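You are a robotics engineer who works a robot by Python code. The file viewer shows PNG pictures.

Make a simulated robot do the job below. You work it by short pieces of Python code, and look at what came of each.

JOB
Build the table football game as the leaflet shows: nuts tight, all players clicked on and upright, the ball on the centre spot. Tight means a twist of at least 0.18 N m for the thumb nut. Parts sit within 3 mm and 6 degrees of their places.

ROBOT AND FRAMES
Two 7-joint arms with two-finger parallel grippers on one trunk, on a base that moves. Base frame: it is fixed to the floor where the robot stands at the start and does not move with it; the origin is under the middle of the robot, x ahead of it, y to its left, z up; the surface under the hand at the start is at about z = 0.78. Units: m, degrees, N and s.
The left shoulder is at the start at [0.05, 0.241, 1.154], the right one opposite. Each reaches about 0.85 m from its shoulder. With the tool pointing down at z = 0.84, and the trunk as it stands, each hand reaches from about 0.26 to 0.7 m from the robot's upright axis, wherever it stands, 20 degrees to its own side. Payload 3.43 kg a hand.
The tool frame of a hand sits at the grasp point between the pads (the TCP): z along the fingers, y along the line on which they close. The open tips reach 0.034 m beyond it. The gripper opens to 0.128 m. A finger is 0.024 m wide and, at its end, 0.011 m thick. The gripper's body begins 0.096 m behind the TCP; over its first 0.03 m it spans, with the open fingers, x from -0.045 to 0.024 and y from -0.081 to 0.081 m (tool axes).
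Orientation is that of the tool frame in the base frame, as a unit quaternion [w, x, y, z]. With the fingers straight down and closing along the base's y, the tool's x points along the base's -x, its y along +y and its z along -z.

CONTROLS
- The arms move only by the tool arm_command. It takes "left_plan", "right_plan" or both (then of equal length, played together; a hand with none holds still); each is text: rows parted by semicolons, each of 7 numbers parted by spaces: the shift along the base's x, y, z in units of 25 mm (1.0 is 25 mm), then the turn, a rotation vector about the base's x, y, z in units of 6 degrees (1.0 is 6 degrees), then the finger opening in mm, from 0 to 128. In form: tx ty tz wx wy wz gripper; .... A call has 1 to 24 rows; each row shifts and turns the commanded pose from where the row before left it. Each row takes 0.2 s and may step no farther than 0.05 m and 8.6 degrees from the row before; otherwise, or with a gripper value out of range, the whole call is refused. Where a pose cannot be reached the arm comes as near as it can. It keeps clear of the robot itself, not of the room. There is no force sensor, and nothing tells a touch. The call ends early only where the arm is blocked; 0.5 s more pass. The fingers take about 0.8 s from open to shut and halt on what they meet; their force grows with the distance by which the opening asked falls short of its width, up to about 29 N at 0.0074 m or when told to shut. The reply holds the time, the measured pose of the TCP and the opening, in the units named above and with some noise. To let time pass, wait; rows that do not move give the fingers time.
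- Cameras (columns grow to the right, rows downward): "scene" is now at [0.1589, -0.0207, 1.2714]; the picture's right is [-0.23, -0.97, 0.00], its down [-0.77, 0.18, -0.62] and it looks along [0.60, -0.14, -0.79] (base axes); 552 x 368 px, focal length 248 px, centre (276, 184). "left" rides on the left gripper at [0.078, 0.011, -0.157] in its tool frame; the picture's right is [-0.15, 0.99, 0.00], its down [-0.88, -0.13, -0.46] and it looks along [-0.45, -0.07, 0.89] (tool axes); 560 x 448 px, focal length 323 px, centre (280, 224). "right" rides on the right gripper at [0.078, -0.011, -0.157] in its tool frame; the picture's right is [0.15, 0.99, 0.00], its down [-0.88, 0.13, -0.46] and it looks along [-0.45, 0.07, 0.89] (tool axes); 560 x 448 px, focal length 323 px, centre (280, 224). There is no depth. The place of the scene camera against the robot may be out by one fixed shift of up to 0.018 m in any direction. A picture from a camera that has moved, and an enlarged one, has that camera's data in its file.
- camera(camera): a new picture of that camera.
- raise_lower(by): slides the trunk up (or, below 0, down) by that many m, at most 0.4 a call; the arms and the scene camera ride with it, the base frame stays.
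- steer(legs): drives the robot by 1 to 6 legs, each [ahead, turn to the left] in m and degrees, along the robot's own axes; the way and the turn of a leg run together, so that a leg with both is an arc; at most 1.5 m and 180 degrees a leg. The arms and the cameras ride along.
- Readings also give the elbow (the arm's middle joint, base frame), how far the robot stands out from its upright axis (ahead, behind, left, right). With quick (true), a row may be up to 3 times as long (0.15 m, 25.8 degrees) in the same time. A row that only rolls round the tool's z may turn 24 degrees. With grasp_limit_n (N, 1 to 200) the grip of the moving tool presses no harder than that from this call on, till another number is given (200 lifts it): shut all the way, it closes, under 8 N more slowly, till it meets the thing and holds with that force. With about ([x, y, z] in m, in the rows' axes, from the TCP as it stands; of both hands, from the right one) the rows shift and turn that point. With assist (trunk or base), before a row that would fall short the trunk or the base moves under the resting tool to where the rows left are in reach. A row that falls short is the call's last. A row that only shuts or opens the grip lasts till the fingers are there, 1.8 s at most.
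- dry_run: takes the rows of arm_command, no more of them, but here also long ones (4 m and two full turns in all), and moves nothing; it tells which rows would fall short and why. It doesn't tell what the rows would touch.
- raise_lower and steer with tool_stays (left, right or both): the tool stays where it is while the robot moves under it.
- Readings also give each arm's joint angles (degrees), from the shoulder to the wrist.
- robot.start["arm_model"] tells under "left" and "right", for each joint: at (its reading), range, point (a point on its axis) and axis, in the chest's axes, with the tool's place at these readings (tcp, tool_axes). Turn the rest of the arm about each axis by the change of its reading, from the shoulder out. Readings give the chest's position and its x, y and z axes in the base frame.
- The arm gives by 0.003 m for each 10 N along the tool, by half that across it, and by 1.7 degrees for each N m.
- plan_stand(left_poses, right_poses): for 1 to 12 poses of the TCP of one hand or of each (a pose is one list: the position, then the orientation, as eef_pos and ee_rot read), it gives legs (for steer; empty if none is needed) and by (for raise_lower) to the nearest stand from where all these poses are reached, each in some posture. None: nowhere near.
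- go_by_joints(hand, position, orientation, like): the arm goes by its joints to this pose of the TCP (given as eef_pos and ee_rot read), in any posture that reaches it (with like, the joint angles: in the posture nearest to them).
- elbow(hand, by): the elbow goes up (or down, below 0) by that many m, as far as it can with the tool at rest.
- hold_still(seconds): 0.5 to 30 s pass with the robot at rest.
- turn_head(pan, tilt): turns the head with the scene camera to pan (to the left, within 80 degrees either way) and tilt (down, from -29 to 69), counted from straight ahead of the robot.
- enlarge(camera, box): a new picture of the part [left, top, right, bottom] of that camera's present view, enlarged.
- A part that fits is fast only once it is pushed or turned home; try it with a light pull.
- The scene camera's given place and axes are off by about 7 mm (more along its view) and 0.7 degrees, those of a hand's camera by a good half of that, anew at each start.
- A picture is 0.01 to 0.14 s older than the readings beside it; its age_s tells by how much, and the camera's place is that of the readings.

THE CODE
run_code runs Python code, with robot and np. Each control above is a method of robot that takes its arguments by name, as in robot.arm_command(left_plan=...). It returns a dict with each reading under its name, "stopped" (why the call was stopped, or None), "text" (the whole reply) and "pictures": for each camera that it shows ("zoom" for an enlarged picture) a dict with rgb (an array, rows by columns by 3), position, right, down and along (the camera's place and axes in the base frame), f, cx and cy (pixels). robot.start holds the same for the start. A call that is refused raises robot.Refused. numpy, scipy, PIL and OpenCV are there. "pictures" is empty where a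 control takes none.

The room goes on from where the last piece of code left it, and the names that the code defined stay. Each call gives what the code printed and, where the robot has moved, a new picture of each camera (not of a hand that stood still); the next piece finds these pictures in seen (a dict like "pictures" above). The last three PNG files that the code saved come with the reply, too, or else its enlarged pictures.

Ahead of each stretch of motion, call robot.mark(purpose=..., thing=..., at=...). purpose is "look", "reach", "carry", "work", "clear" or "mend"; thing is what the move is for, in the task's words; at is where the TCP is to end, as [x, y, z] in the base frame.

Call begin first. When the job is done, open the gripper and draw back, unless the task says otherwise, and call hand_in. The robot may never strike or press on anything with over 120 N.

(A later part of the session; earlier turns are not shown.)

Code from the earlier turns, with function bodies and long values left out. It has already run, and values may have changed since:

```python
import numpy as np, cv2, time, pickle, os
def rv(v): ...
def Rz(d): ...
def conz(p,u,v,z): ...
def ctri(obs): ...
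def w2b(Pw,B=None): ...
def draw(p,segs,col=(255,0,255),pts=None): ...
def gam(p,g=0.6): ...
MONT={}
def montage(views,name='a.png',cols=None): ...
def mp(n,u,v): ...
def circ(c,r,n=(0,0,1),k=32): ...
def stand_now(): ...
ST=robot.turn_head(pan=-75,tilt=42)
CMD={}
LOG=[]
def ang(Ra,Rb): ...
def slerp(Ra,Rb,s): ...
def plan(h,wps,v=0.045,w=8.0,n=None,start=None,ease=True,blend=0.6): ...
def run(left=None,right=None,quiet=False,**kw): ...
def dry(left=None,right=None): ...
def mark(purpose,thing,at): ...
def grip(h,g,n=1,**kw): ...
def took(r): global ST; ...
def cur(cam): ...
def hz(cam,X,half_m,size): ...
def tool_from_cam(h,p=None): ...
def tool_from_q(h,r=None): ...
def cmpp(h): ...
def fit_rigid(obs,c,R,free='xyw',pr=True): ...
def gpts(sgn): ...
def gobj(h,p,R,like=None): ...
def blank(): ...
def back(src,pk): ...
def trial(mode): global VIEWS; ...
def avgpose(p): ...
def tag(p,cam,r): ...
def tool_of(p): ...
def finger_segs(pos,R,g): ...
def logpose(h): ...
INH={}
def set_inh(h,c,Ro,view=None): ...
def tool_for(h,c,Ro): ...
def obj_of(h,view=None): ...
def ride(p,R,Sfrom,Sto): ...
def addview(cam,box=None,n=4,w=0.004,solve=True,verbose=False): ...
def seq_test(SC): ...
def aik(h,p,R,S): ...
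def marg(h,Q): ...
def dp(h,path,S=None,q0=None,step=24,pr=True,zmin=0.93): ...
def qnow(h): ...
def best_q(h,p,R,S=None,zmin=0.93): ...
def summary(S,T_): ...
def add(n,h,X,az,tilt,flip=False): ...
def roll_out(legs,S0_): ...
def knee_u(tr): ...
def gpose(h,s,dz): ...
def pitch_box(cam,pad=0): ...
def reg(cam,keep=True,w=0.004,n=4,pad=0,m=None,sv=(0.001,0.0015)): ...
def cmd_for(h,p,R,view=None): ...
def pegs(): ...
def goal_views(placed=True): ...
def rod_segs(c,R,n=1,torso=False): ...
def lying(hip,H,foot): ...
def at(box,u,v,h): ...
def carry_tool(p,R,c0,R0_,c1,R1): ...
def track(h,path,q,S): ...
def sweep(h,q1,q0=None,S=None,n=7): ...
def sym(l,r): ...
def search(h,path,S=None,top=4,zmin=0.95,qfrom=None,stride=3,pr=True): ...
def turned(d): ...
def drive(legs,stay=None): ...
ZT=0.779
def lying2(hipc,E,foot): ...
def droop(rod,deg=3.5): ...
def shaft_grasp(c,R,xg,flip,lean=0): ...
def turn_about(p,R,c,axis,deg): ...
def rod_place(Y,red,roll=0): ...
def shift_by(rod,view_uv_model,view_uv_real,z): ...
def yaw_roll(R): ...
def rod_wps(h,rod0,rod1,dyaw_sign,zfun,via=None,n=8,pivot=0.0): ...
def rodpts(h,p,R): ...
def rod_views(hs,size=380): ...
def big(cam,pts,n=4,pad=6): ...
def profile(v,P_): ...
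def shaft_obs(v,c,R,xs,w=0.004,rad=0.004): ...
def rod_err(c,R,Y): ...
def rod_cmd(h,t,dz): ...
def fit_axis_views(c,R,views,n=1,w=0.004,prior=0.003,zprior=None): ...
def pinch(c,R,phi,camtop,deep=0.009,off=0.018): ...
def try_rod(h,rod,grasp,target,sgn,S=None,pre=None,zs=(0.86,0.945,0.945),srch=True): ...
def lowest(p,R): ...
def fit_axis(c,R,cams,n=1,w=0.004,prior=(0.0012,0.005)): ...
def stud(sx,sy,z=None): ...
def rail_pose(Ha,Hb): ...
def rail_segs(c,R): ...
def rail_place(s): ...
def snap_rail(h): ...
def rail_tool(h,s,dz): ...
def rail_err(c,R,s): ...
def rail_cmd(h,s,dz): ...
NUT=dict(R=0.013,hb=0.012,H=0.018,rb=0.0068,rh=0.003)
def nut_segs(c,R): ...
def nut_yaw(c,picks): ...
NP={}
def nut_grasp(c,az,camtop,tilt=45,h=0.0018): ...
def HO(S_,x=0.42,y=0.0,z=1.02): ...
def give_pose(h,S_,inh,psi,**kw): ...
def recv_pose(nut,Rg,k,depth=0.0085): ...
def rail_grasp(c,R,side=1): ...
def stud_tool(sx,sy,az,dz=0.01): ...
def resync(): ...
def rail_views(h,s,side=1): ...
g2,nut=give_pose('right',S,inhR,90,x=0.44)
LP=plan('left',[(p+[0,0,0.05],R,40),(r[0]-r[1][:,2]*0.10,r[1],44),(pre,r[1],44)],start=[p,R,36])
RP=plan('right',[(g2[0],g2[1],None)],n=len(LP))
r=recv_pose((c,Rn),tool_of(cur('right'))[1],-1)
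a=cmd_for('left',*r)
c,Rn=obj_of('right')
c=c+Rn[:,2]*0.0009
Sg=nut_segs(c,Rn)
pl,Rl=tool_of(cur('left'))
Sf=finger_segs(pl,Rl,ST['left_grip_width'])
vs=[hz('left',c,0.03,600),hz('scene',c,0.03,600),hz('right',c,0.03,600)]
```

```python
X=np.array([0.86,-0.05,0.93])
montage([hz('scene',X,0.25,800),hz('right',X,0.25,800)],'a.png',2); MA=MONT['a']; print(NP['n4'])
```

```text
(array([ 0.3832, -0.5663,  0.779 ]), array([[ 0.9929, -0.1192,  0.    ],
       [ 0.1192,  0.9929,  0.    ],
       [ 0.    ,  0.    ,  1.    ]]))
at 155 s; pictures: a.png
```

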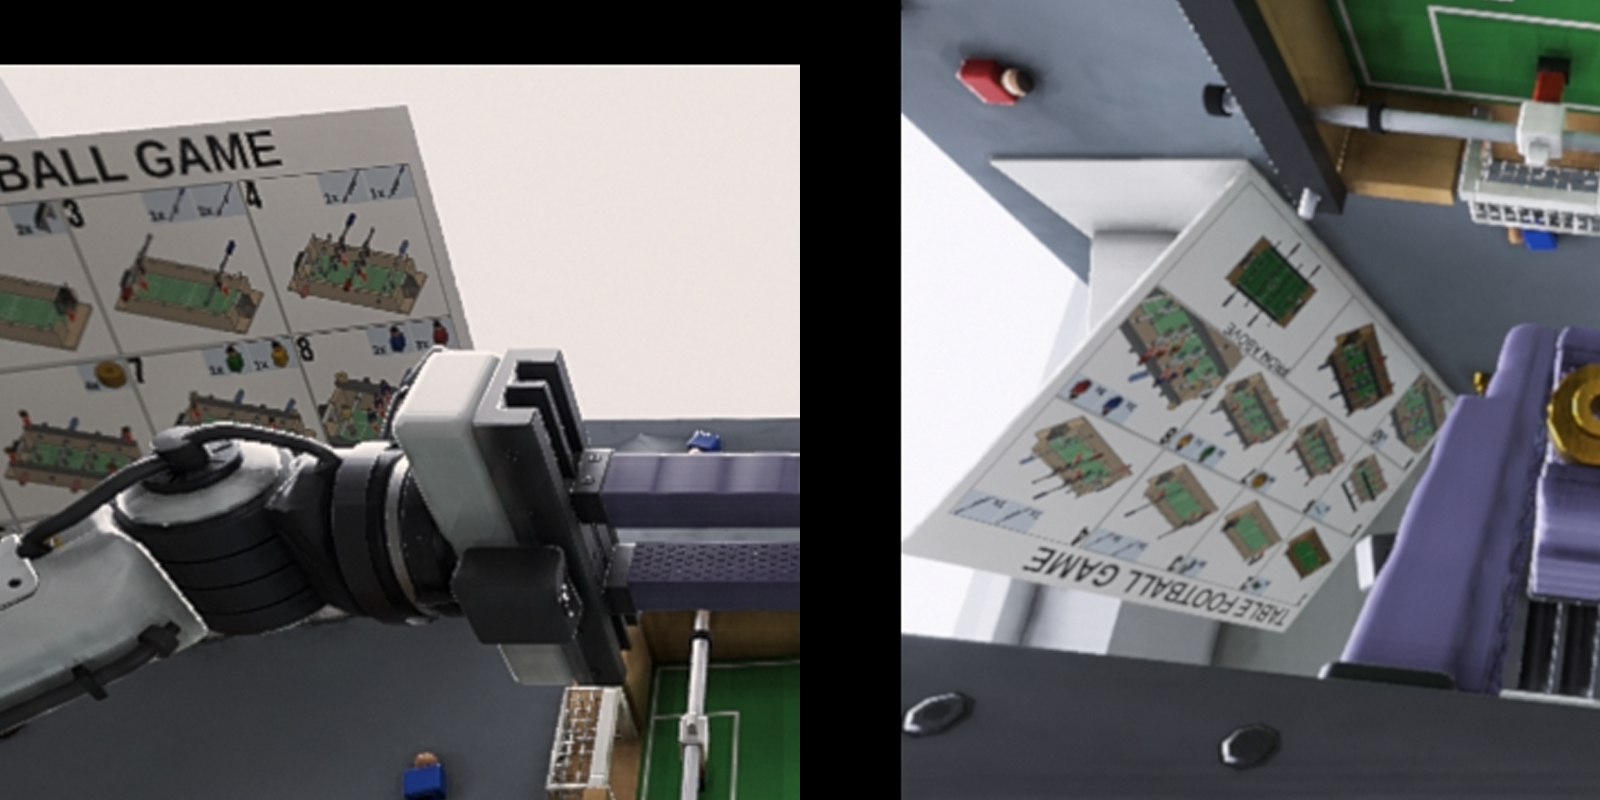

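```python
LT=ctri([mp(MA,407,106),mp(MA,901,551)]); print(LT); LB=conz(*mp(MA,1248,160),ZT+0.002); print(LB, conz(*mp(MA,993,160),ZT+0.002))
LT=LT[0] if isinstance(LT,tuple) else LT
print('stud',stud(1,1))
for z in (0.9,1.0,1.05,1.09): 
    P_=LB+(LT-LB)*(z-LB[2])/(LT[2]-LB[2]); print(z,np.round(P_,3),np.linalg.norm((P_-stud(1,1))[:2]))
pl,Rl=CMD['left'][:2]
for az in range(-180,180,30):
    t=stud_tool(1,1,az,0.006)
    LP=plan('left',[(t[0]+[0,0,0.03],t[1],0),(t[0],t[1],0)])
    m,qs,ez,jump=track('left',LP,qnow('left'),stand_now())
    print(az,len(LP),round(m),np.round(qs[-1]).astype(int).tolist() if len(qs) else None,round(ez,2),round(jump),'cam dir',np.round(t[1][:,0],2))
```

```text
(array([ 0.9858, -0.0889,  1.0446]), [1.46, 1.01])
[ 0.844  -0.0891  0.781 ] [ 1.0313 -0.0847  0.781 ]
stud [ 0.739  -0.1759  0.8765]
0.9 [ 0.908 -0.089  0.9  ] 0.19000041175061716
1.0 [ 0.962 -0.089  1.   ] 0.23913390892801067
1.05 [ 0.989 -0.089  1.05 ] 0.2643794939575879
1.09 [ 1.01  -0.089  1.09 ] 0.28479265402489623
-180 14 33 [101, 21, -110, 63, -73, 81, 51] 1.05 8 cam dir [1. 0. 0.]
-150 14 31 [104, 19, -116, 63, -68, 78, 80] 1.05 11 cam dir [0.87 0.5  0.  ]
-120 16 21 [108, 17, -126, 63, -59, 73, 108] 1.05 14 cam dir [0.5  0.87 0.  ]
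-90 18 -1 [117, 8, -148, 63, -36, 64, 129] 1.04 16 cam dir [-0.  1.  0.]
-60 21 -50 [138, 30, -155, 117, -9, -3, 84] 0 0 cam dir [-0.5   0.87  0.  ]
-30 23 -50 [137, 26, -150, 118, 56, -18, 53] 0 0 cam dir [-0.87  0.5   0.  ]
0 24 -99 [81, 10, -73, 22, -48, 119, -63] 0 0 cam dir [-1.  0.  0.]
30 21 4 [91, 22, -91, 63, -89, 90, -97] 1.04 9 cam dir [-0.87 -0.5   0.  ]
60 18 14 [92, 22, -92, 63, -88, 89, -67] 1.04 8 cam dir [-0.5  -0.87  0.  ]
90 16 22 [94, 22, -96, 63, -85, 88, -37] 1.04 7 cam dir [-0. -1.  0.]
120 15 26 [96, 22, -100, 63, -82, 86, -7] 1.04 6 cam dir [ 0.5  -0.87  0.  ]
150 14 30 [98, 22, -104, 63, -78, 83, 22] 1.05 7 cam dir [ 0.87 -0.5   0.  ]
at 155 s; pictures: none, as the robot has not moved
```

```python
for L in LOG[-22:]:
    p,R,g=L['cmd']['right']
    print(round(L['t'],1),np.round(p,3),'z',np.round(R[:,2],2),'x',np.round(R[:,0],2),g,np.round(L['right_joint angles']).astype(int).tolist())
v=hz('scene',[0.42,-0.6,0.79],0.11,900); montage([gam(draw(v,nut_segs(*NP['n4'])),0.7)],'a.png'); MA=MONT['a']
```

```text
117.5 [ 0.858 -0.397  0.815] z [-0. -0. -1.] x [ 0.21  0.98 -0.  ] 38.0 [70, 62, -77, 55, -95, 81, -51]
118.1 [ 0.858 -0.397  0.815] z [-0. -0. -1.] x [ 0.21  0.98 -0.  ] 0 [70, 62, -77, 55, -95, 81, -51]
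120.3 [ 0.713 -0.346  0.916] z [ 0.  0. -1.] x [0.15 0.99 0.  ] 0.0 [75, 81, -73, 105, -92, 92, -23]
120.8 [ 0.712 -0.347  0.914] z [-0.01  0.01 -1.  ] x [0.14 0.99 0.  ] 0 [74, 81, -73, 104, -92, 92, -24]
121.9 [ 0.712 -0.348  0.908] z [-0.    0.01 -1.  ] x [0.15 0.99 0.01] 0 [74, 81, -73, 104, -92, 91, -24]
123.1 [ 0.712 -0.348  0.886] z [-0.    0.01 -1.  ] x [0.15 0.99 0.01] 0.0 [71, 81, -75, 104, -94, 88, -24]
124.3 [ 0.712 -0.348  0.886] z [-0.    0.01 -1.  ] x [0.15 0.99 0.01] 36 [71, 81, -75, 104, -94, 87, -24]
126.9 [ 0.983 -0.193  0.872] z [ 0.56  0.43 -0.71] x [0.56 0.43 0.71] 44.0 [67, 51, -70, 55, -101, 38, -1]
128.2 [ 1.005 -0.176  0.814] z [ 0.56  0.43 -0.71] x [0.56 0.43 0.71] 40.0 [65, 37, -66, 30, -92, 34, -21]
129.6 [ 1.004 -0.178  0.814] z [ 0.56  0.43 -0.71] x [0.56 0.43 0.71] 0 [65, 38, -67, 32, -93, 34, -19]
135.0 [ 0.674 -0.217  1.035] z [-0.4   0.59 -0.7 ] x [ 0.4  -0.58 -0.71] 0.0 [80, 74, -67, 88, -50, 90, 109]
137.6 [ 0.674 -0.217  1.035] z [-0.4   0.59 -0.7 ] x [ 0.4  -0.58 -0.71] 0.0 [80, 73, -67, 88, -50, 90, 109]
139.1 [ 0.493 -0.61   1.035] z [ 0.15  0.69 -0.7 ] x [-0.15 -0.69 -0.71] 0.0 [80, 74, -67, 88, -50, 90, 109]
141.1 [ 0.496 -0.61   1.035] z [ 0.15  0.69 -0.7 ] x [-0.15 -0.69 -0.71] 0.0 [79, 74, -67, 88, -50, 89, 108]
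141.9 [ 0.496 -0.61   1.035] z [ 0.15  0.69 -0.7 ] x [-0.15 -0.69 -0.71] 0.0 [79, 74, -67, 88, -50, 89, 108]
145.5 [ 0.496 -0.61   1.035] z [ 0.15  0.69 -0.7 ] x [-0.15 -0.69 -0.71] 0.0 [79, 74, -68, 88, -50, 89, 108]
146.8 [ 0.496 -0.61   1.035] z [ 0.15  0.69 -0.7 ] x [-0.15 -0.69 -0.71] 0.0 [79, 74, -68, 88, -50, 89, 108]
148.1 [ 0.496 -0.61   1.035] z [ 0.15  0.69 -0.7 ] x [-0.15 -0.69 -0.71] 0.0 [79, 74, -68, 88, -50, 89, 108]
148.8 [ 0.496 -0.61   1.035] z [ 0.15  0.69 -0.7 ] x [-0.15 -0.69 -0.71] 0.0 [79, 74, -68, 88, -50, 89, 108]
153.2 [ 0.554 -0.336  1.035] z [ 0.15  0.69 -0.7 ] x [-0.15 -0.69 -0.71] 0.0 [83, 46, -73, 107, -68, 64, 148]
154.7 [ 0.554 -0.336  1.035] z [ 0.15  0.69 -0.7 ] x [-0.15 -0.69 -0.71] 0.0 [83, 46, -73, 107, -68, 64, 148]
155.3 [ 0.554 -0.336  1.035] z [ 0.15  0.69 -0.7 ] x [-0.15 -0.69 -0.71] 0.0 [83, 46, -73, 107, -68, 64, 148]
at 155 s; pictures: a.png
```

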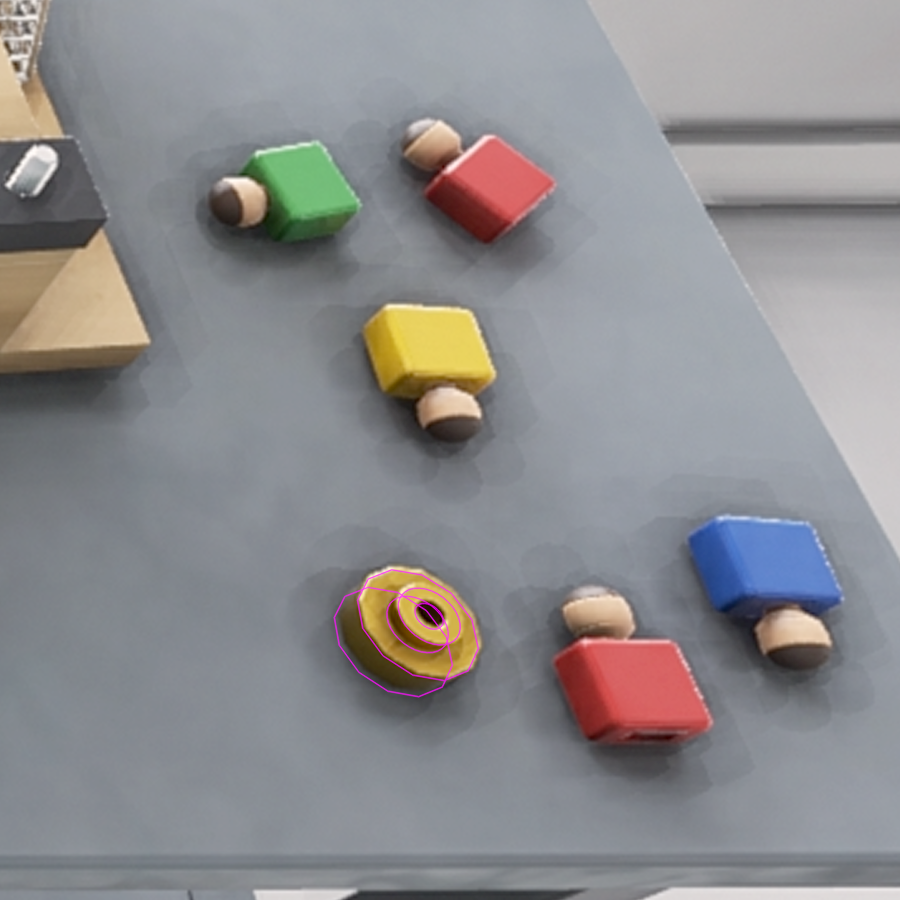

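```python
def plan_roll(h,wps,roll,start=None,v=0.045,w=8.0,n=None,s0=0.0,s1=1.0,**kw):
    """path through wps with an added roll about the tool's z, spread over the part s0..s1 of it"""
    st=start or CMD[h]; N=n or len(plan(h,wps,v=v,w=w,start=st,**kw))
    while True:
        P_=plan(h,wps,v=v,w=w,n=N,start=st,**kw); sp=np.ones(N)
        if N>2: sp[0]=0.6; sp[-1]=0.4
        s=np.clip((np.cumsum(sp)/sp.sum()-s0)/(s1-s0),0,1)
        out=[(p,R@Rz(roll*x),g) for (p,R,g),x in zip(P_,s)]; Rs=[st[1]]+[x[1] for x in out]
        if max(ang(a,b) for a,b in zip(Rs,Rs[1:]))<=8.45: return out
        N+=1
def tilt_roll(R0_,R1):
    """R1 = (least turn that takes z0 to z1) R0 Rz(roll)"""
    a=np.cross(R0_[:,2],R1[:,2]); s=np.linalg.norm(a); Rt=(rv(a/s*np.arctan2(s,R0_[:,2]@R1[:,2])) if s>1e-9 else np.eye(3))@R0_; M_=Rt.T@R1
    return Rt,float(np.degrees(np.arctan2(M_[1,0],M_[0,0])))
def go(h,pts,R1,g=None,start=None,q0=None,S=None,s0=0.0,s1=1.0,pr=True,n=None,hold=0,**kw):
    """through the points pts to orientation R1, rolling whichever way the wrist allows. hold: number of first points passed without turning"""
    st=start or CMD[h]; Rt,roll=tilt_roll(st[1],R1); q0=qnow(h) if q0 is None else q0; S=stand_now() if S is None else S; best=None
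    P_=[st[0]]+[np.asarray(x,float) for x in pts]; d=np.cumsum([np.linalg.norm(b-a)*(i>=hold) for i,(a,b) in enumerate(zip(P_,P_[1:]))]); d=d/max(d[-1],1e-9)
    wps=[(x,slerp(st[1],Rt,s),g) for x,s in zip(P_[1:],d)]
    for rl in sorted([roll,roll-360*np.sign(roll)],key=abs):
        if abs(rl)>300: continue
        path=plan_roll(h,wps,rl,start=st,s0=s0,s1=s1,n=n,**kw); m,qs,ez,jump=track(h,path,q0,S)
        if best is None or min(m,12)>min(best[1],12): best=(path,m,qs,ez,jump,rl)
    if pr: print(f'  go {h} n={len(best[0])} roll={best[5]:.0f} m={best[1]:.0f} ez={best[3]:.2f} jump={best[4]:.0f}',np.round(best[2][-1]).astype(int).tolist() if len(best[2]) else None)
    return best
S=stand_now(); c4=NP['n4'][0]
def inh_of(c,az,camtop):
    p,R=nut_grasp(c,az,camtop); return (R.T@(c-p),R.T@Rz(az))
for camtop in (True,False):
  for az in (6.8,36.8,66.8,96.8):
    p,R=nut_grasp(c4,az,camtop); print('camtop',camtop,'az',az)
    b=go('right',[CMD['right'][0]-CMD['right'][1][:,2]*0.04,p+[0,0,0.06],],R,40,hold=1)
    if b[1]<5: continue
    P2=plan('right',[(p,R,40)],start=b[0][-1]); m,qs,_,_=track('right',P2,b[2][-1],S)
    if m<5: print('   grasp m',m); continue
    for psi in (0,45,90):
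        gp,nt=give_pose('right',S,inh_of(c4,az,camtop),psi,x=0.44); print('     psi',psi,end='')
        go('right',[p+[0,0,0.08],gp[0]],gp[1],0,start=[p,R,0],q0=qs[-1],hold=1,s0=0.1)
blank()
```

```text
camtop True az 6.8
  go right n=18 roll=-127 m=-50 ez=0.00 jump=0 [59, 110, -102, 151, -166, 28, 64]
camtop True az 36.8
  go right n=20 roll=-150 m=16 ez=1.12 jump=15 [60, 111, -95, 134, -64, 22, -57]
     psi 0  go right n=15 roll=92 m=6 ez=0.92 jump=37 [9, 42, -37, 139, 7, -26, -57]
     psi 45  go right n=18 roll=122 m=8 ez=1.05 jump=19 [56, 51, -54, 136, -123, 54, 151]
     psi 90  go right n=22 roll=151 m=14 ez=1.10 jump=15 [76, 43, -63, 107, -74, 70, 151]
camtop True az 66.8
  go right n=22 roll=-172 m=29 ez=1.11 jump=13 [46, 99, -74, 117, -45, 50, -90]
     psi 0  go right n=17 roll=105 m=11 ez=1.06 jump=36 [60, 58, -93, 139, -40, -39, 10]
     psi 45  go right n=20 roll=141 m=14 ez=1.05 jump=17 [56, 51, -54, 136, -123, 55, 151]
     psi 90  go right n=24 roll=172 m=22 ez=1.10 jump=14 [79, 44, -67, 107, -71, 67, 150]
camtop True az 96.8
  go right n=24 roll=-194 m=29 ez=1.10 jump=11 [40, 81, -55, 101, -54, 81, -100]
     psi 0  go right n=35 roll=-241 m=-50 ez=0.00 jump=0 [35, 87, -50, 117, -44, 55, -177]
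     psi 45  go right n=24 roll=160 m=16 ez=1.06 jump=15 [59, 52, -58, 136, -123, 53, 153]
     psi 90  go right n=27 roll=194 m=23 ez=1.09 jump=11 [82, 45, -71, 107, -70, 65, 149]
camtop False az 6.8
  go right n=10 roll=53 m=-50 ez=0.00 jump=0 [83, 71, -76, 130, -81, 57, 174]
camtop False az 36.8
  go right n=10 roll=30 m=16 ez=1.14 jump=10 [63, 111, -97, 134, -65, 23, 125]
     psi 0  go right n=37 roll=-268 m=-50 ez=0.00 jump=0 [104, 96, -134, 145, -159, 9, 74]
     psi 45  go right n=33 roll=-238 m=8 ez=1.14 jump=6 [89, 57, -90, 136, -127, 38, -13]
     psi 90  go right n=29 roll=-209 m=14 ez=1.13 jump=8 [83, 45, -72, 107, -69, 64, -31]
camtop False az 66.8
  go right n=10 roll=8 m=25 ez=1.13 jump=10 [57, 98, -83, 117, -46, 51, 92]
     psi 0  go right n=17 roll=105 m=-50 ez=0.00 jump=0 [68, 74, -100, 141, -39, -21, 178]
     psi 45  go right n=31 roll=-219 m=14 ez=1.12 jump=6 [79, 57, -79, 136, -125, 42, -18]
     psi 90  go right n=26 roll=-188 m=29 ez=1.11 jump=7 [78, 44, -66, 107, -72, 68, -30]
camtop False az 96.8
  go right n=10 roll=-14 m=26 ez=1.12 jump=9 [58, 82, -75, 101, -52, 79, 79]
     psi 0  go right n=35 roll=-241 m=12 ez=1.11 jump=30 [94, 50, -130, 139, -48, -54, -148]
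     psi 45  go right n=29 roll=-200 m=16 ez=1.09 jump=6 [69, 55, -68, 136, -124, 47, -23]
     psi 90  go right n=23 roll=-166 m=36 ez=1.09 jump=6 [73, 42, -60, 107, -75, 72, -29]
at 155 s; pictures: z.png
```

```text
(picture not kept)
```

```python
S=stand_now()
pl,Rl=tool_of(cur('left')); INH['left']=(np.array([-0.0003,0,0.0256]),Rl.T@Rn)
print(np.round(INH['left'][1],3))
p,R,g=CMD['left']; t=stud_tool(1,1,-70,0.006)
Rt,roll=tilt_roll(R,t[1]); print(roll)
LP=plan_roll('left',[(p-R[:,2]*0.03,R,0),(t[0]+[-0.02,0,0.035],slerp(R,Rt,0.9),0),(t[0],Rt,0)],roll if roll>0 else roll+360,s0=0.08)
m,qs,ez,jump=track('left',LP,qnow('left'),S); print(len(LP),m,np.round(qs[-1]),ez,jump)
for x in LP[::2]: print(np.round(x[0],3),np.round(x[1][:,2],2),'cam',np.round(x[0]+x[1]@[0.09,0,-0.157],3))
# screwing range
SP=[(t[0],t[1]@Rz(-a),0) for a in range(20,340,20)]; m,q2,ez,jump=track('left',SP,qs[-1],S); print(m,[np.round(q).astype(int).tolist() for q in q2[::3]],np.round(q2[-1]))
g4=nut_grasp(c4,96.8,False); pr_,Rr_,_=CMD['right']
b=go('right',[pr_-Rr_[:,2]*0.04,g4[0]+[0,-0.02,0.09],g4[0]+[0,0,0.012]],g4[1],42,start=[pr_,Rr_,42],hold=1,n=len(LP)); RP=b[0]
for x in RP[::2]: print(np.round(x[0],3),round(lowest(x[0],x[1]),3),np.round(w2b(x[0]+x[1][:,2]*0.034),3))
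dry(left=LP,right=RP); blank()
```

```text
[[ 0.003  1.     0.001]
 [-1.     0.003  0.   ]
 [ 0.    -0.001  1.   ]]
-122.92512349775937
34 -50 [  86.   27.  -77.   69.  -92.   94. -177.] 0 0
[ 0.568 -0.27   1.019] [-0.22 -0.98  0.  ] cam [ 0.69  -0.137  1.019]
[ 0.577 -0.252  1.017] [-0.22 -0.97 -0.05] cam [ 0.699 -0.119  1.025]
[ 0.587 -0.243  1.013] [-0.22 -0.97 -0.14] cam [ 0.705 -0.114  1.058]
[ 0.597 -0.238  1.009] [-0.21 -0.95 -0.24] cam [ 0.704 -0.117  1.091]
[ 0.608 -0.233  1.005] [-0.21 -0.92 -0.33] cam [ 0.696 -0.123  1.119]
[ 0.618 -0.227  1.001] [-0.2  -0.88 -0.43] cam [ 0.683 -0.131  1.139]
[ 0.629 -0.222  0.996] [-0.19 -0.84 -0.51] cam [ 0.667 -0.139  1.153]
[ 0.639 -0.217  0.992] [-0.18 -0.78 -0.6 ] cam [ 0.65  -0.145  1.158]
[ 0.65  -0.211  0.988] [-0.16 -0.72 -0.68] cam [ 0.634 -0.148  1.157]
[ 0.66  -0.206  0.983] [-0.15 -0.65 -0.75] cam [ 0.621 -0.147  1.15 ]
[ 0.67  -0.201  0.979] [-0.13 -0.57 -0.81] cam [ 0.613 -0.141  1.14 ]
[ 0.681 -0.195  0.975] [-0.11 -0.49 -0.87] cam [ 0.611 -0.131  1.129]
[ 0.691 -0.19   0.971] [-0.09 -0.4  -0.91] cam [ 0.616 -0.119  1.119]
[ 0.702 -0.185  0.966] [-0.07 -0.31 -0.95] cam [ 0.628 -0.106  1.112]
[ 0.712 -0.18   0.961] [-0.05 -0.21 -0.98] cam [ 0.647 -0.094  1.107]
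[ 0.724 -0.177  0.949] [-0.03 -0.12 -0.99] cam [ 0.672 -0.088  1.098]
[ 0.736 -0.176  0.929] [-0.   -0.02 -1.  ] cam [ 0.702 -0.09   1.084]
-5.333201315764512 [[86, 22, -81, 63, -97, 95, -177], [85, 22, -79, 63, -98, 96, -117], [84, 22, -77, 63, -100, 97, -58], [83, 21, -75, 63, -102, 98, 2], [81, 21, -72, 63, -104, 100, 62], [79, 20, -68, 63, -108, 101, 121]] [  79.   20.  -68.   63. -108.  101.  121.]
  go right n=34 roll=-14 m=25 ez=1.11 jump=3 [55, 79, -79, 97, -53, 74, 73]
[ 0.553 -0.342  1.041] 0.23 [-0.051  0.006  0.221]
[ 0.546 -0.361  1.051] 0.24 [-0.055 -0.014  0.231]
[ 0.536 -0.38   1.051] 0.239 [-0.062 -0.035  0.231]
[ 0.523 -0.4    1.039] 0.227 [-0.073 -0.056  0.219]
[ 0.509 -0.42   1.026] 0.214 [-0.084 -0.077  0.206]
[ 0.496 -0.439  1.013] 0.201 [-0.094 -0.099  0.192]
[ 0.483 -0.459  0.999] 0.188 [-0.105 -0.121  0.179]
[ 0.469 -0.479  0.986] 0.174 [-0.116 -0.142  0.166]
[ 0.456 -0.498  0.973] 0.161 [-0.127 -0.164  0.153]
[ 0.442 -0.518  0.96 ] 0.148 [-0.138 -0.185  0.139]
[ 0.429 -0.538  0.946] 0.135 [-0.149 -0.207  0.126]
[ 0.415 -0.557  0.933] 0.121 [-0.16  -0.228  0.113]
[ 0.402 -0.577  0.92 ] 0.108 [-0.171 -0.25   0.1  ]
[ 0.392 -0.59   0.903] 0.092 [-0.179 -0.264  0.083]
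[ 0.386 -0.595  0.882] 0.071 [-0.185 -0.27   0.062]
[ 0.385 -0.59   0.857] 0.045 [-0.187 -0.265  0.037]
[ 0.385 -0.583  0.831] 0.019 [-0.188 -0.259  0.01 ]
DRY left hand would fall short: row 22, 23, 24 (row 22: joint 7 at its end (1 is at the shoulder); short by 0.005 m and 5.0 degrees; another posture of the arm reaches the last pose; with assist the robot looks for a place from which the rows are in reach)
at 155 s; pictures: scene, z.png
```

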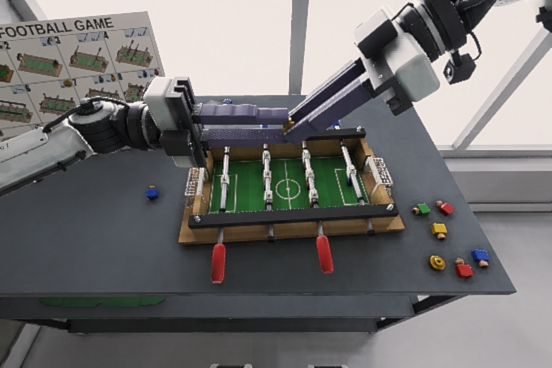

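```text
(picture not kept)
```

```python
for az in (-70,-65):
    t=stud_tool(1,1,az,0.006); Rt,roll=tilt_roll(R,t[1])
    LP=plan_roll('left',[(p-R[:,2]*0.03,R,0),(t[0]+[-0.02,0,0.035],slerp(R,Rt,0.9),0),(t[0],Rt,0)],roll,s0=0.05)
    m,qs,ez,jump=track('left',LP,qnow('left'),S); print(len(LP),m,np.round(qs[-1]),ez,jump)
    SP=[(t[0],t[1]@Rz(a),0) for a in range(20,340,20)]; m,q2,ez,jump=track('left',SP,qs[-1],S); print(m,[np.round(q).astype(int).tolist() for q in q2[::3]],np.round(q2[-1]))
for x in LP[::2]: print(np.round(x[0],3),np.round(x[1][:,2],2),'cam',np.round(x[0]+x[1]@[0.09,0,-0.157],3))
b=go('right',[pr_-Rr_[:,2]*0.04,g4[0]+[0,-0.02,0.09],g4[0]+[0,0,0.02]],g4[1],42,start=[pr_,Rr_,42],hold=1,n=len(LP)-6); RP=b[0]
dry(left=LP,right=RP); blank()
```

```text
21 13.878145420050373 [ 108.   17. -126.   63.  -60.   73.  158.] 1.036195094428471 10.425385468505882
14.35151732933096 [[107, 18, -123, 63, -62, 74, 139], [104, 19, -117, 63, -67, 77, 80], [102, 20, -112, 63, -71, 79, 21], [100, 21, -108, 63, -75, 81, -38], [98, 21, -105, 63, -78, 83, -98], [97, 22, -102, 63, -80, 84, -158]] [  97.   22. -102.   63.  -80.   84. -158.]
21 9.18419848179255 [ 109.   17. -127.   63.  -59.   73.  163.] 1.036195094428471 10.659916859528037
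19.31696166397552 [[108, 17, -124, 63, -61, 74, 143], [105, 19, -118, 63, -66, 77, 85], [102, 20, -113, 63, -71, 79, 26], [100, 21, -109, 63, -74, 81, -33], [99, 21, -106, 63, -77, 83, -93], [97, 22, -103, 63, -79, 84, -153]] [  97.   22. -103.   63.  -79.   84. -153.]
[ 0.569 -0.265  1.019] [-0.22 -0.98  0.  ] cam [ 0.692 -0.131  1.019]
[ 0.585 -0.244  1.014] [-0.22 -0.97 -0.12] cam [ 0.706 -0.11   1.016]
[ 0.603 -0.235  1.007] [-0.21 -0.94 -0.28] cam [ 0.718 -0.096  1.016]
[ 0.62  -0.226  1.   ] [-0.2  -0.88 -0.44] cam [ 0.726 -0.081  1.02 ]
[ 0.637 -0.218  0.993] [-0.18 -0.79 -0.58] cam [ 0.729 -0.066  1.027]
[ 0.654 -0.209  0.986] [-0.16 -0.69 -0.71] cam [ 0.729 -0.053  1.04 ]
[ 0.671 -0.2    0.979] [-0.13 -0.56 -0.82] cam [ 0.726 -0.046  1.056]
[ 0.689 -0.191  0.972] [-0.1  -0.42 -0.9 ] cam [ 0.72  -0.045  1.074]
[ 0.706 -0.183  0.965] [-0.06 -0.27 -0.96] cam [ 0.712 -0.053  1.091]
[ 0.725 -0.177  0.948] [-0.03 -0.11 -0.99] cam [ 0.704 -0.073  1.095]
[ 0.739 -0.176  0.924] [ 0. -0. -1.] cam [ 0.701 -0.094  1.081]
  go right n=15 roll=-14 m=26 ez=1.11 jump=7 [55, 79, -78, 97, -53, 75, 74]
DRY every row is in reach
at 155 s; pictures: scene, z.png
```

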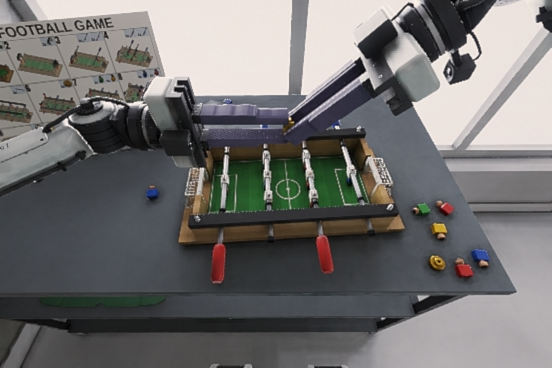

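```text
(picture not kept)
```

```python
mark('carry','thumb nut',LP[-1][0])
grip('right',42,quiet=True)
run(left=LP,right=RP)
reg('left',keep=False); logpose('left'); logpose('right')
c,Rn=obj_of('left'); Sg=nut_segs(c,Rn); B=[circ(stud(1,1,z),0.003) for z in (0.0683,0.0803)]+[np.array([stud(1,1),stud(1,1,0.11)])]
print('boss end - stud top',np.round((c+Rn[:,2]*NUT['H']-stud(1,1))*1000,1),np.round(Rn[:,2],4))
vs=[hz('left',c-[0,0,0.012],0.03,600),hz('scene',c-[0,0,0.012],0.03,600)]; v4=hz('right',c4+[0,0,0.008],0.04,600)
montage([gam(draw(draw(v,Sg),B,(0,255,255)),0.7) for v in vs]+[gam(draw(v4,nut_segs(*NP['n4'])),0.7)]+[gam(v,0.7) for v in vs]+[gam(draw(hz('scene',c4,0.05,600),nut_segs(*NP['n4'])),0.7)],'a.png',3)
```

```text
l p=[ 0.7395 -0.1748  0.926 ] err=[0.5 1.1 1.5] rot=[ 0.1  -0.06  0.16] g=24.3 q=[109, 17, -128, 63, -58, 72, 163] elb=[0.53 0.03 1.24]
r p=[ 0.3845 -0.5816  0.8308] err=[-0.5  0.2 -2.5] rot=[-0.19 -0.07  0.11] g=42.5 q=[54, 79, -77, 97, -53, 75, 74] elb=[ 0.13 -0.76  1.11]
t 160.8 stand [  0.132   -0.2062 -12.5686   1.154 ] stopped None
left reg n 107 of 107 med 0.025 dv [-1.52  0.43 -0.14 -2.19 -1.49  0.75]
left tool-cmd [0.  1.3 0.8] [-0.02 -0.11  0.22] cam-read [ 1.7  0.1 -1.5]
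right tool-cmd [ 0.1  1.2 -2. ] [-0.18 -0.05  0.04] cam-read [0.9 1.9 1. ]
boss end - stud top [0.2 1.  6.7] [ 0.0015  0.0008 -1.    ]
at 161 s; pictures: scene, right, left, a.png
```

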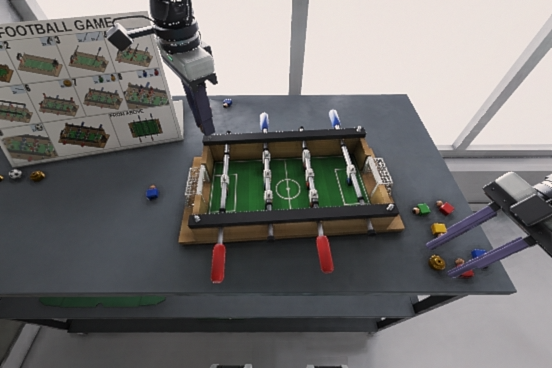

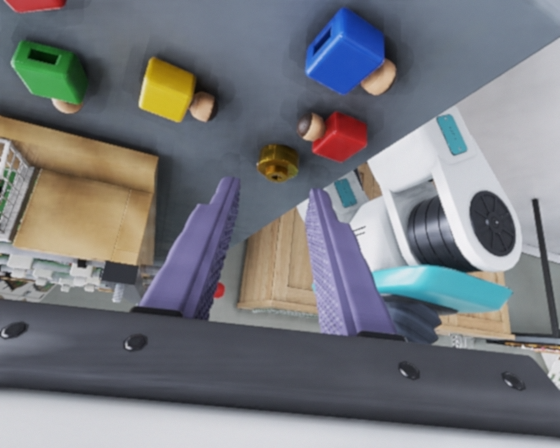

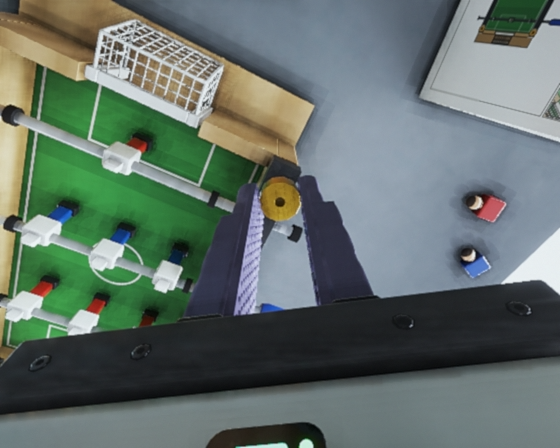

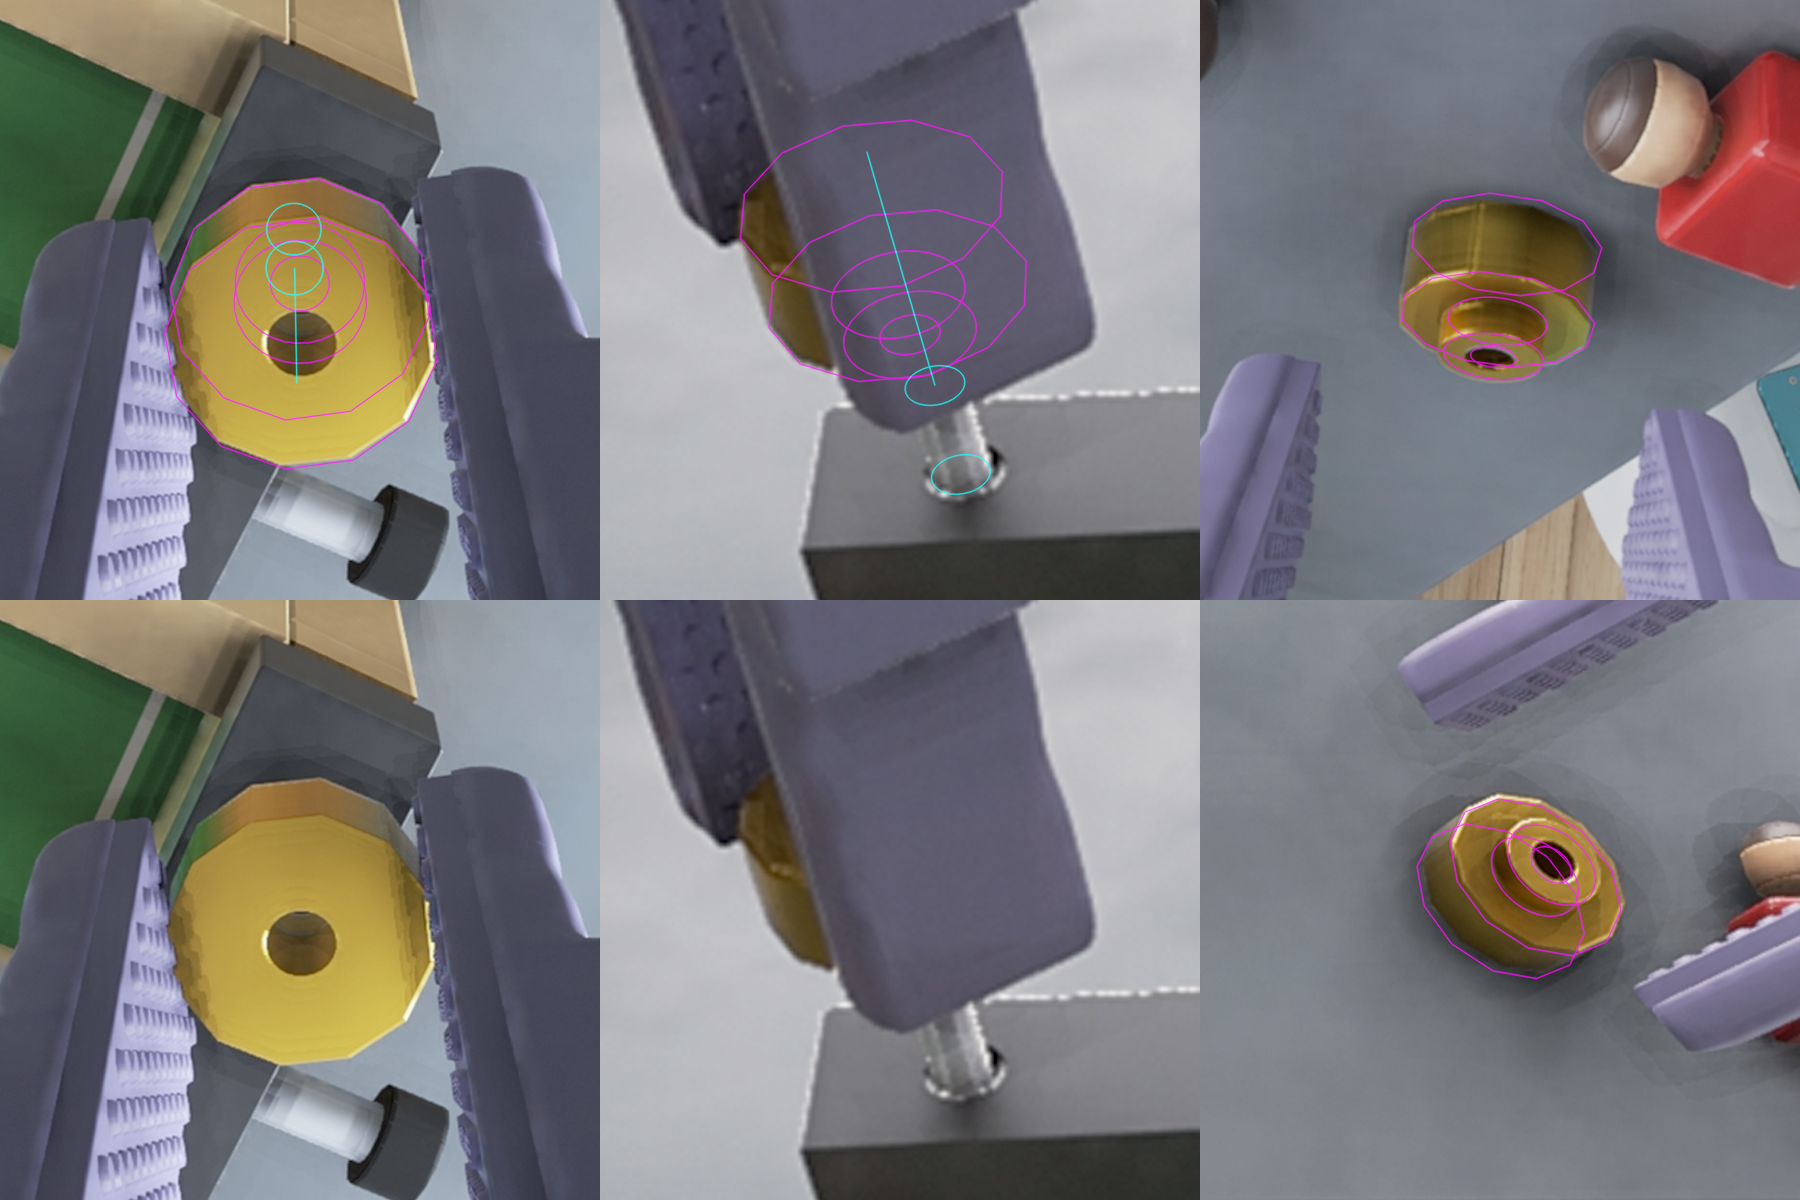

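```python
PV={}
PV['far_L']=[hz('left',X,0.035,700) for X in ([0.953,-0.163,0.787],[0.977,-0.228,0.787])]
PV['near_R']={n:hz('right',X,0.035,700) for n,X in dict(green=[0.492,-0.595,0.787],yellow=[0.438,-0.607,0.787],blue3=[0.37,-0.65,0.787],red3=[0.365,-0.603,0.787]).items()}
def nut_cmd(h,sx,sy,dz):
    """command that puts the boss end on the stud's axis, dz over the stud's top, upright"""
    pos,Rt=tool_of(cur(h)); c,Rn=obj_of(h); Rn2,_=tilt_roll(Rn,np.diag([1.,-1,-1]))
    return cmd_for(h,*tool_for(h,stud(sx,sy)+[0,0,NUT['H']+dz],Rn2))
def nut_look(h,sx,sy,extra=[]):
    reg(h,keep=False); c,Rn=obj_of(h); Sg=nut_segs(c,Rn); B=[circ(stud(sx,sy,z),0.003) for z in (0.0683,0.0803)]+[np.array([stud(sx,sy),stud(sx,sy,0.11)])]
    print('boss end - stud top',np.round((c+Rn[:,2]*NUT['H']-stud(sx,sy))*1000,1),np.round(Rn[:,2],4),'cmd z',round(CMD[h][0][2],4),'tool z',round(tool_of(cur(h))[0][2],4))
    vs=[hz(h,c-[0,0,0.008],0.025,600),hz('scene',c-[0,0,0.010],0.025,600)]
    montage([gam(draw(draw(v,Sg),B,(0,255,255)),0.7) for v in vs]+extra[:1]+[gam(v,0.7) for v in vs]+extra[1:],'a.png',3 if extra else 2)
a=nut_cmd('left',1,1,0.001); print(np.round((a[0]-CMD['left'][0])*1000,1))
ar=cmd_for('right',*g4); print(np.round((ar[0]-CMD['right'][0])*1000,1))
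run(left=[(a[0]+[0,0,0.002],a[1],0),(a[0],a[1],0),(a[0]-[0,0,0.002],a[1],0),(a[0]-[0,0,0.004],a[1],0)],right=plan('right',[(ar[0]+[0,0,0.0003],ar[1],42)],n=4))
logpose('right'); pr_,Rr_=tool_of(cur('right')); print('lowest',lowest(pr_,Rr_),np.round((pr_-g4[0])*1000,1)); Sf=finger_segs(pr_,Rr_,ST['right_grip_width'])
nut_look('left',1,1,[gam(draw(draw(hz(cm,c4+[0,0,0.008],0.04,600),nut_segs(*NP['n4'])),Sf,(0,255,255)),0.7) for cm in ('right','scene')])
```

```text
[-0.1 -1.  -5.7]
[ -0.1  -1.2 -18. ]
l p=[ 0.7383 -0.1753  0.9148] err=[-0.6  1.5 -0. ] rot=[ 0.08 -0.25  0.16] g=24.3 q=[108, 16, -128, 63, -58, 71, 163] elb=[0.54 0.03 1.24]
r p=[ 0.3842 -0.5834  0.8136] err=[-0.7 -0.5 -2. ] rot=[-0.29 -0.19  0.12] g=42.5 q=[52, 78, -78, 95, -53, 74, 72] elb=[ 0.13 -0.76  1.11]
t 162.1 stand [  0.132   -0.2063 -12.5686   1.154 ] stopped None
right tool-cmd [ 0.   0.1 -0.8] [-0.33 -0.19  0.04] cam-read [1.  1.1 2.8]
lowest 0.0032370614890414595 [-0.1 -1.1  1.5]
left reg n 98 of 98 med 0.023 dv [-1.04 -0.1   0.09 -0.13 -0.8   0.84]
boss end - stud top [-0.5 -0.5 -3.5] [ 0.002   0.0018 -1.    ] cmd z 0.9148 tool z 0.915
at 162 s; pictures: scene, right, left, a.png
```

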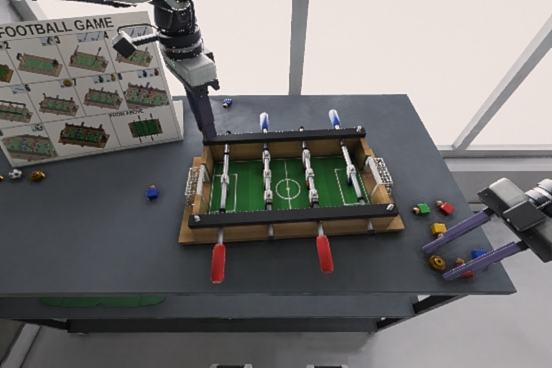

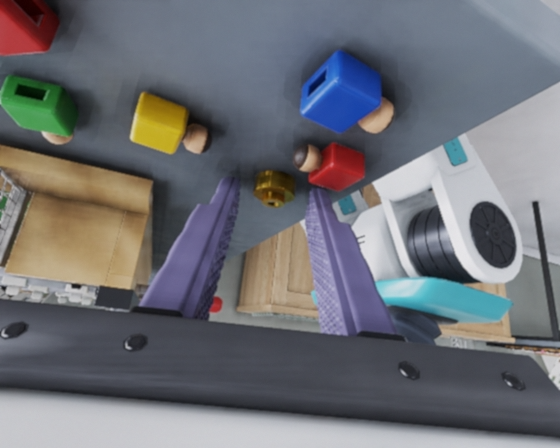

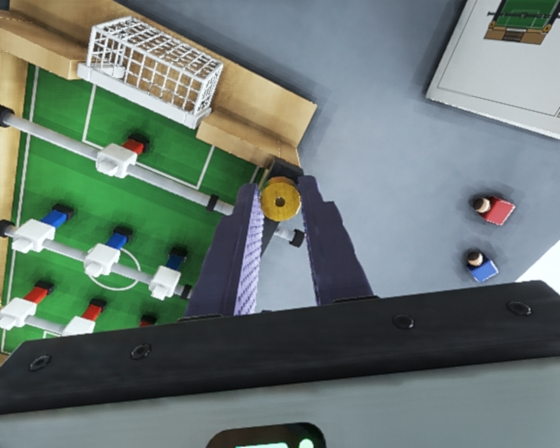

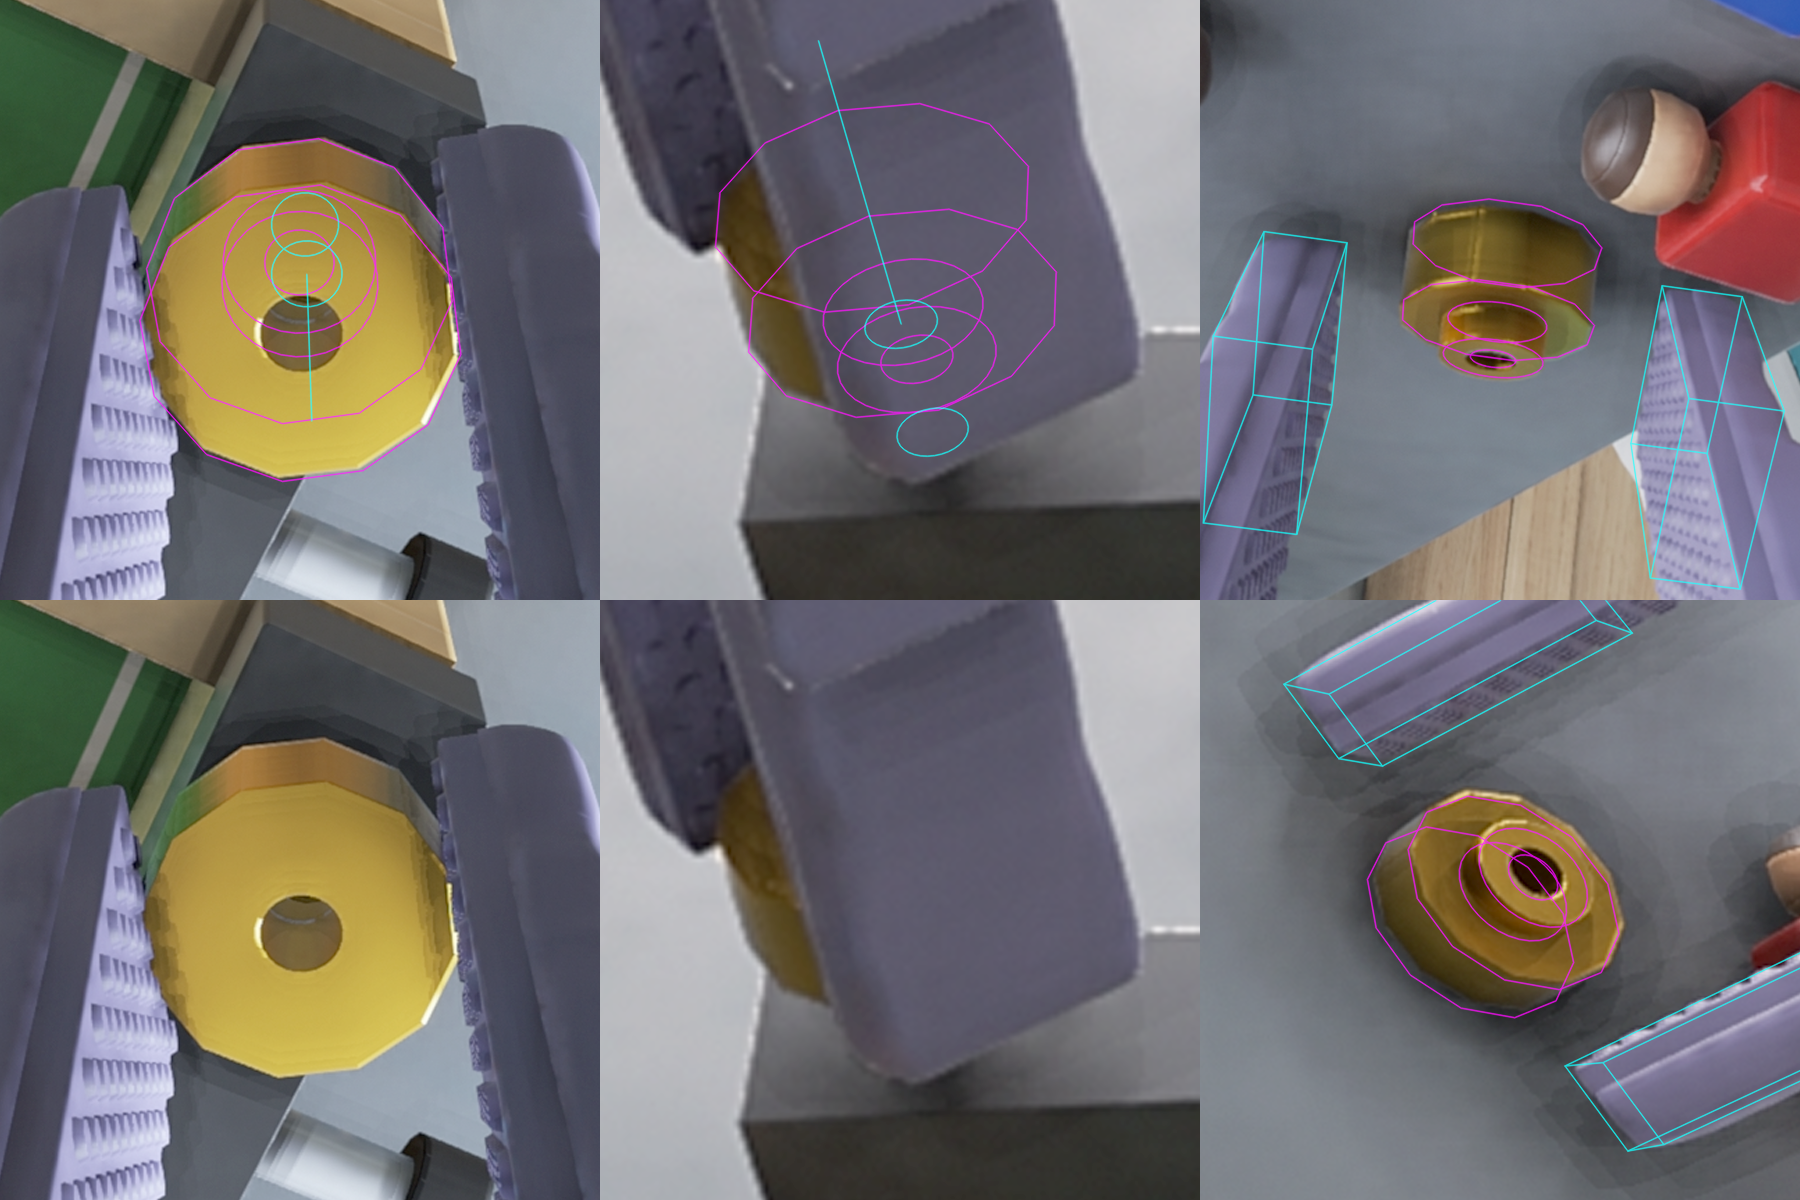

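```python
PV['near_R2']={n:hz('right',X,0.035,700) for n,X in dict(green=[0.492,-0.595,0.787],yellow=[0.438,-0.607,0.787],blue3=[0.37,-0.65,0.787],red3=[0.365,-0.603,0.787]).items()}
p,R,g=CMD['left']; pr_,Rr_,_=CMD['right']; pr_=pr_+[0,0.0008,-0.0012]
run(left=[(p+[0.0002,0.0002,-0.002],R,0),(p+[0.0003,0.0003,-0.004],R,0)],right=[(pr_,Rr_,42),(pr_,Rr_,42)],quiet=True)
grip('right',0)
logpose('right'); pr_,Rr_=tool_of(cur('right')); print('lowest',lowest(pr_,Rr_),np.round((pr_-g4[0])*1000,1)); Sf=finger_segs(pr_,Rr_,ST['right_grip_width'])
nut_look('left',1,1,[gam(draw(draw(hz(cm,c4+[0,0,0.008],0.03,600),nut_segs(*NP['n4'])),Sf,(0,255,255)),0.7) for cm in ('right','scene')])
```

```text
l p=[ 0.7393 -0.1751  0.9108] err=[ 0.1  1.4 -0. ] rot=[ 0.24 -0.21  0.16] g=24.3 q=[108, 16, -128, 63, -58, 71, 163] elb=[0.53 0.03 1.23]
r p=[ 0.3864 -0.5828  0.8136] err=[ 1.5 -0.7 -0.8] rot=[-0.4  -0.09  0.07] g=24.4 q=[52, 78, -78, 95, -53, 74, 72] elb=[ 0.13 -0.76  1.11]
t 163.9 stand [  0.1321  -0.2061 -12.5686   1.154 ] stopped None
right tool-cmd [1.6 0.1 0. ] [-0.33 -0.04  0.03] cam-read [0.2 1.4 1.3]
lowest 0.002899944953380418 [ 1.5 -0.2  1.2]
left reg n 93 of 93 med 0.021 dv [-1.26 -0.37  0.27 -1.32 -1.01 -0.38]
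boss end - stud top [ 0.1 -0.2 -7.5] [ 0.0021  0.0027 -1.    ] cmd z 0.9108 tool z 0.9111
at 164 s; pictures: scene, right, left, a.png
```

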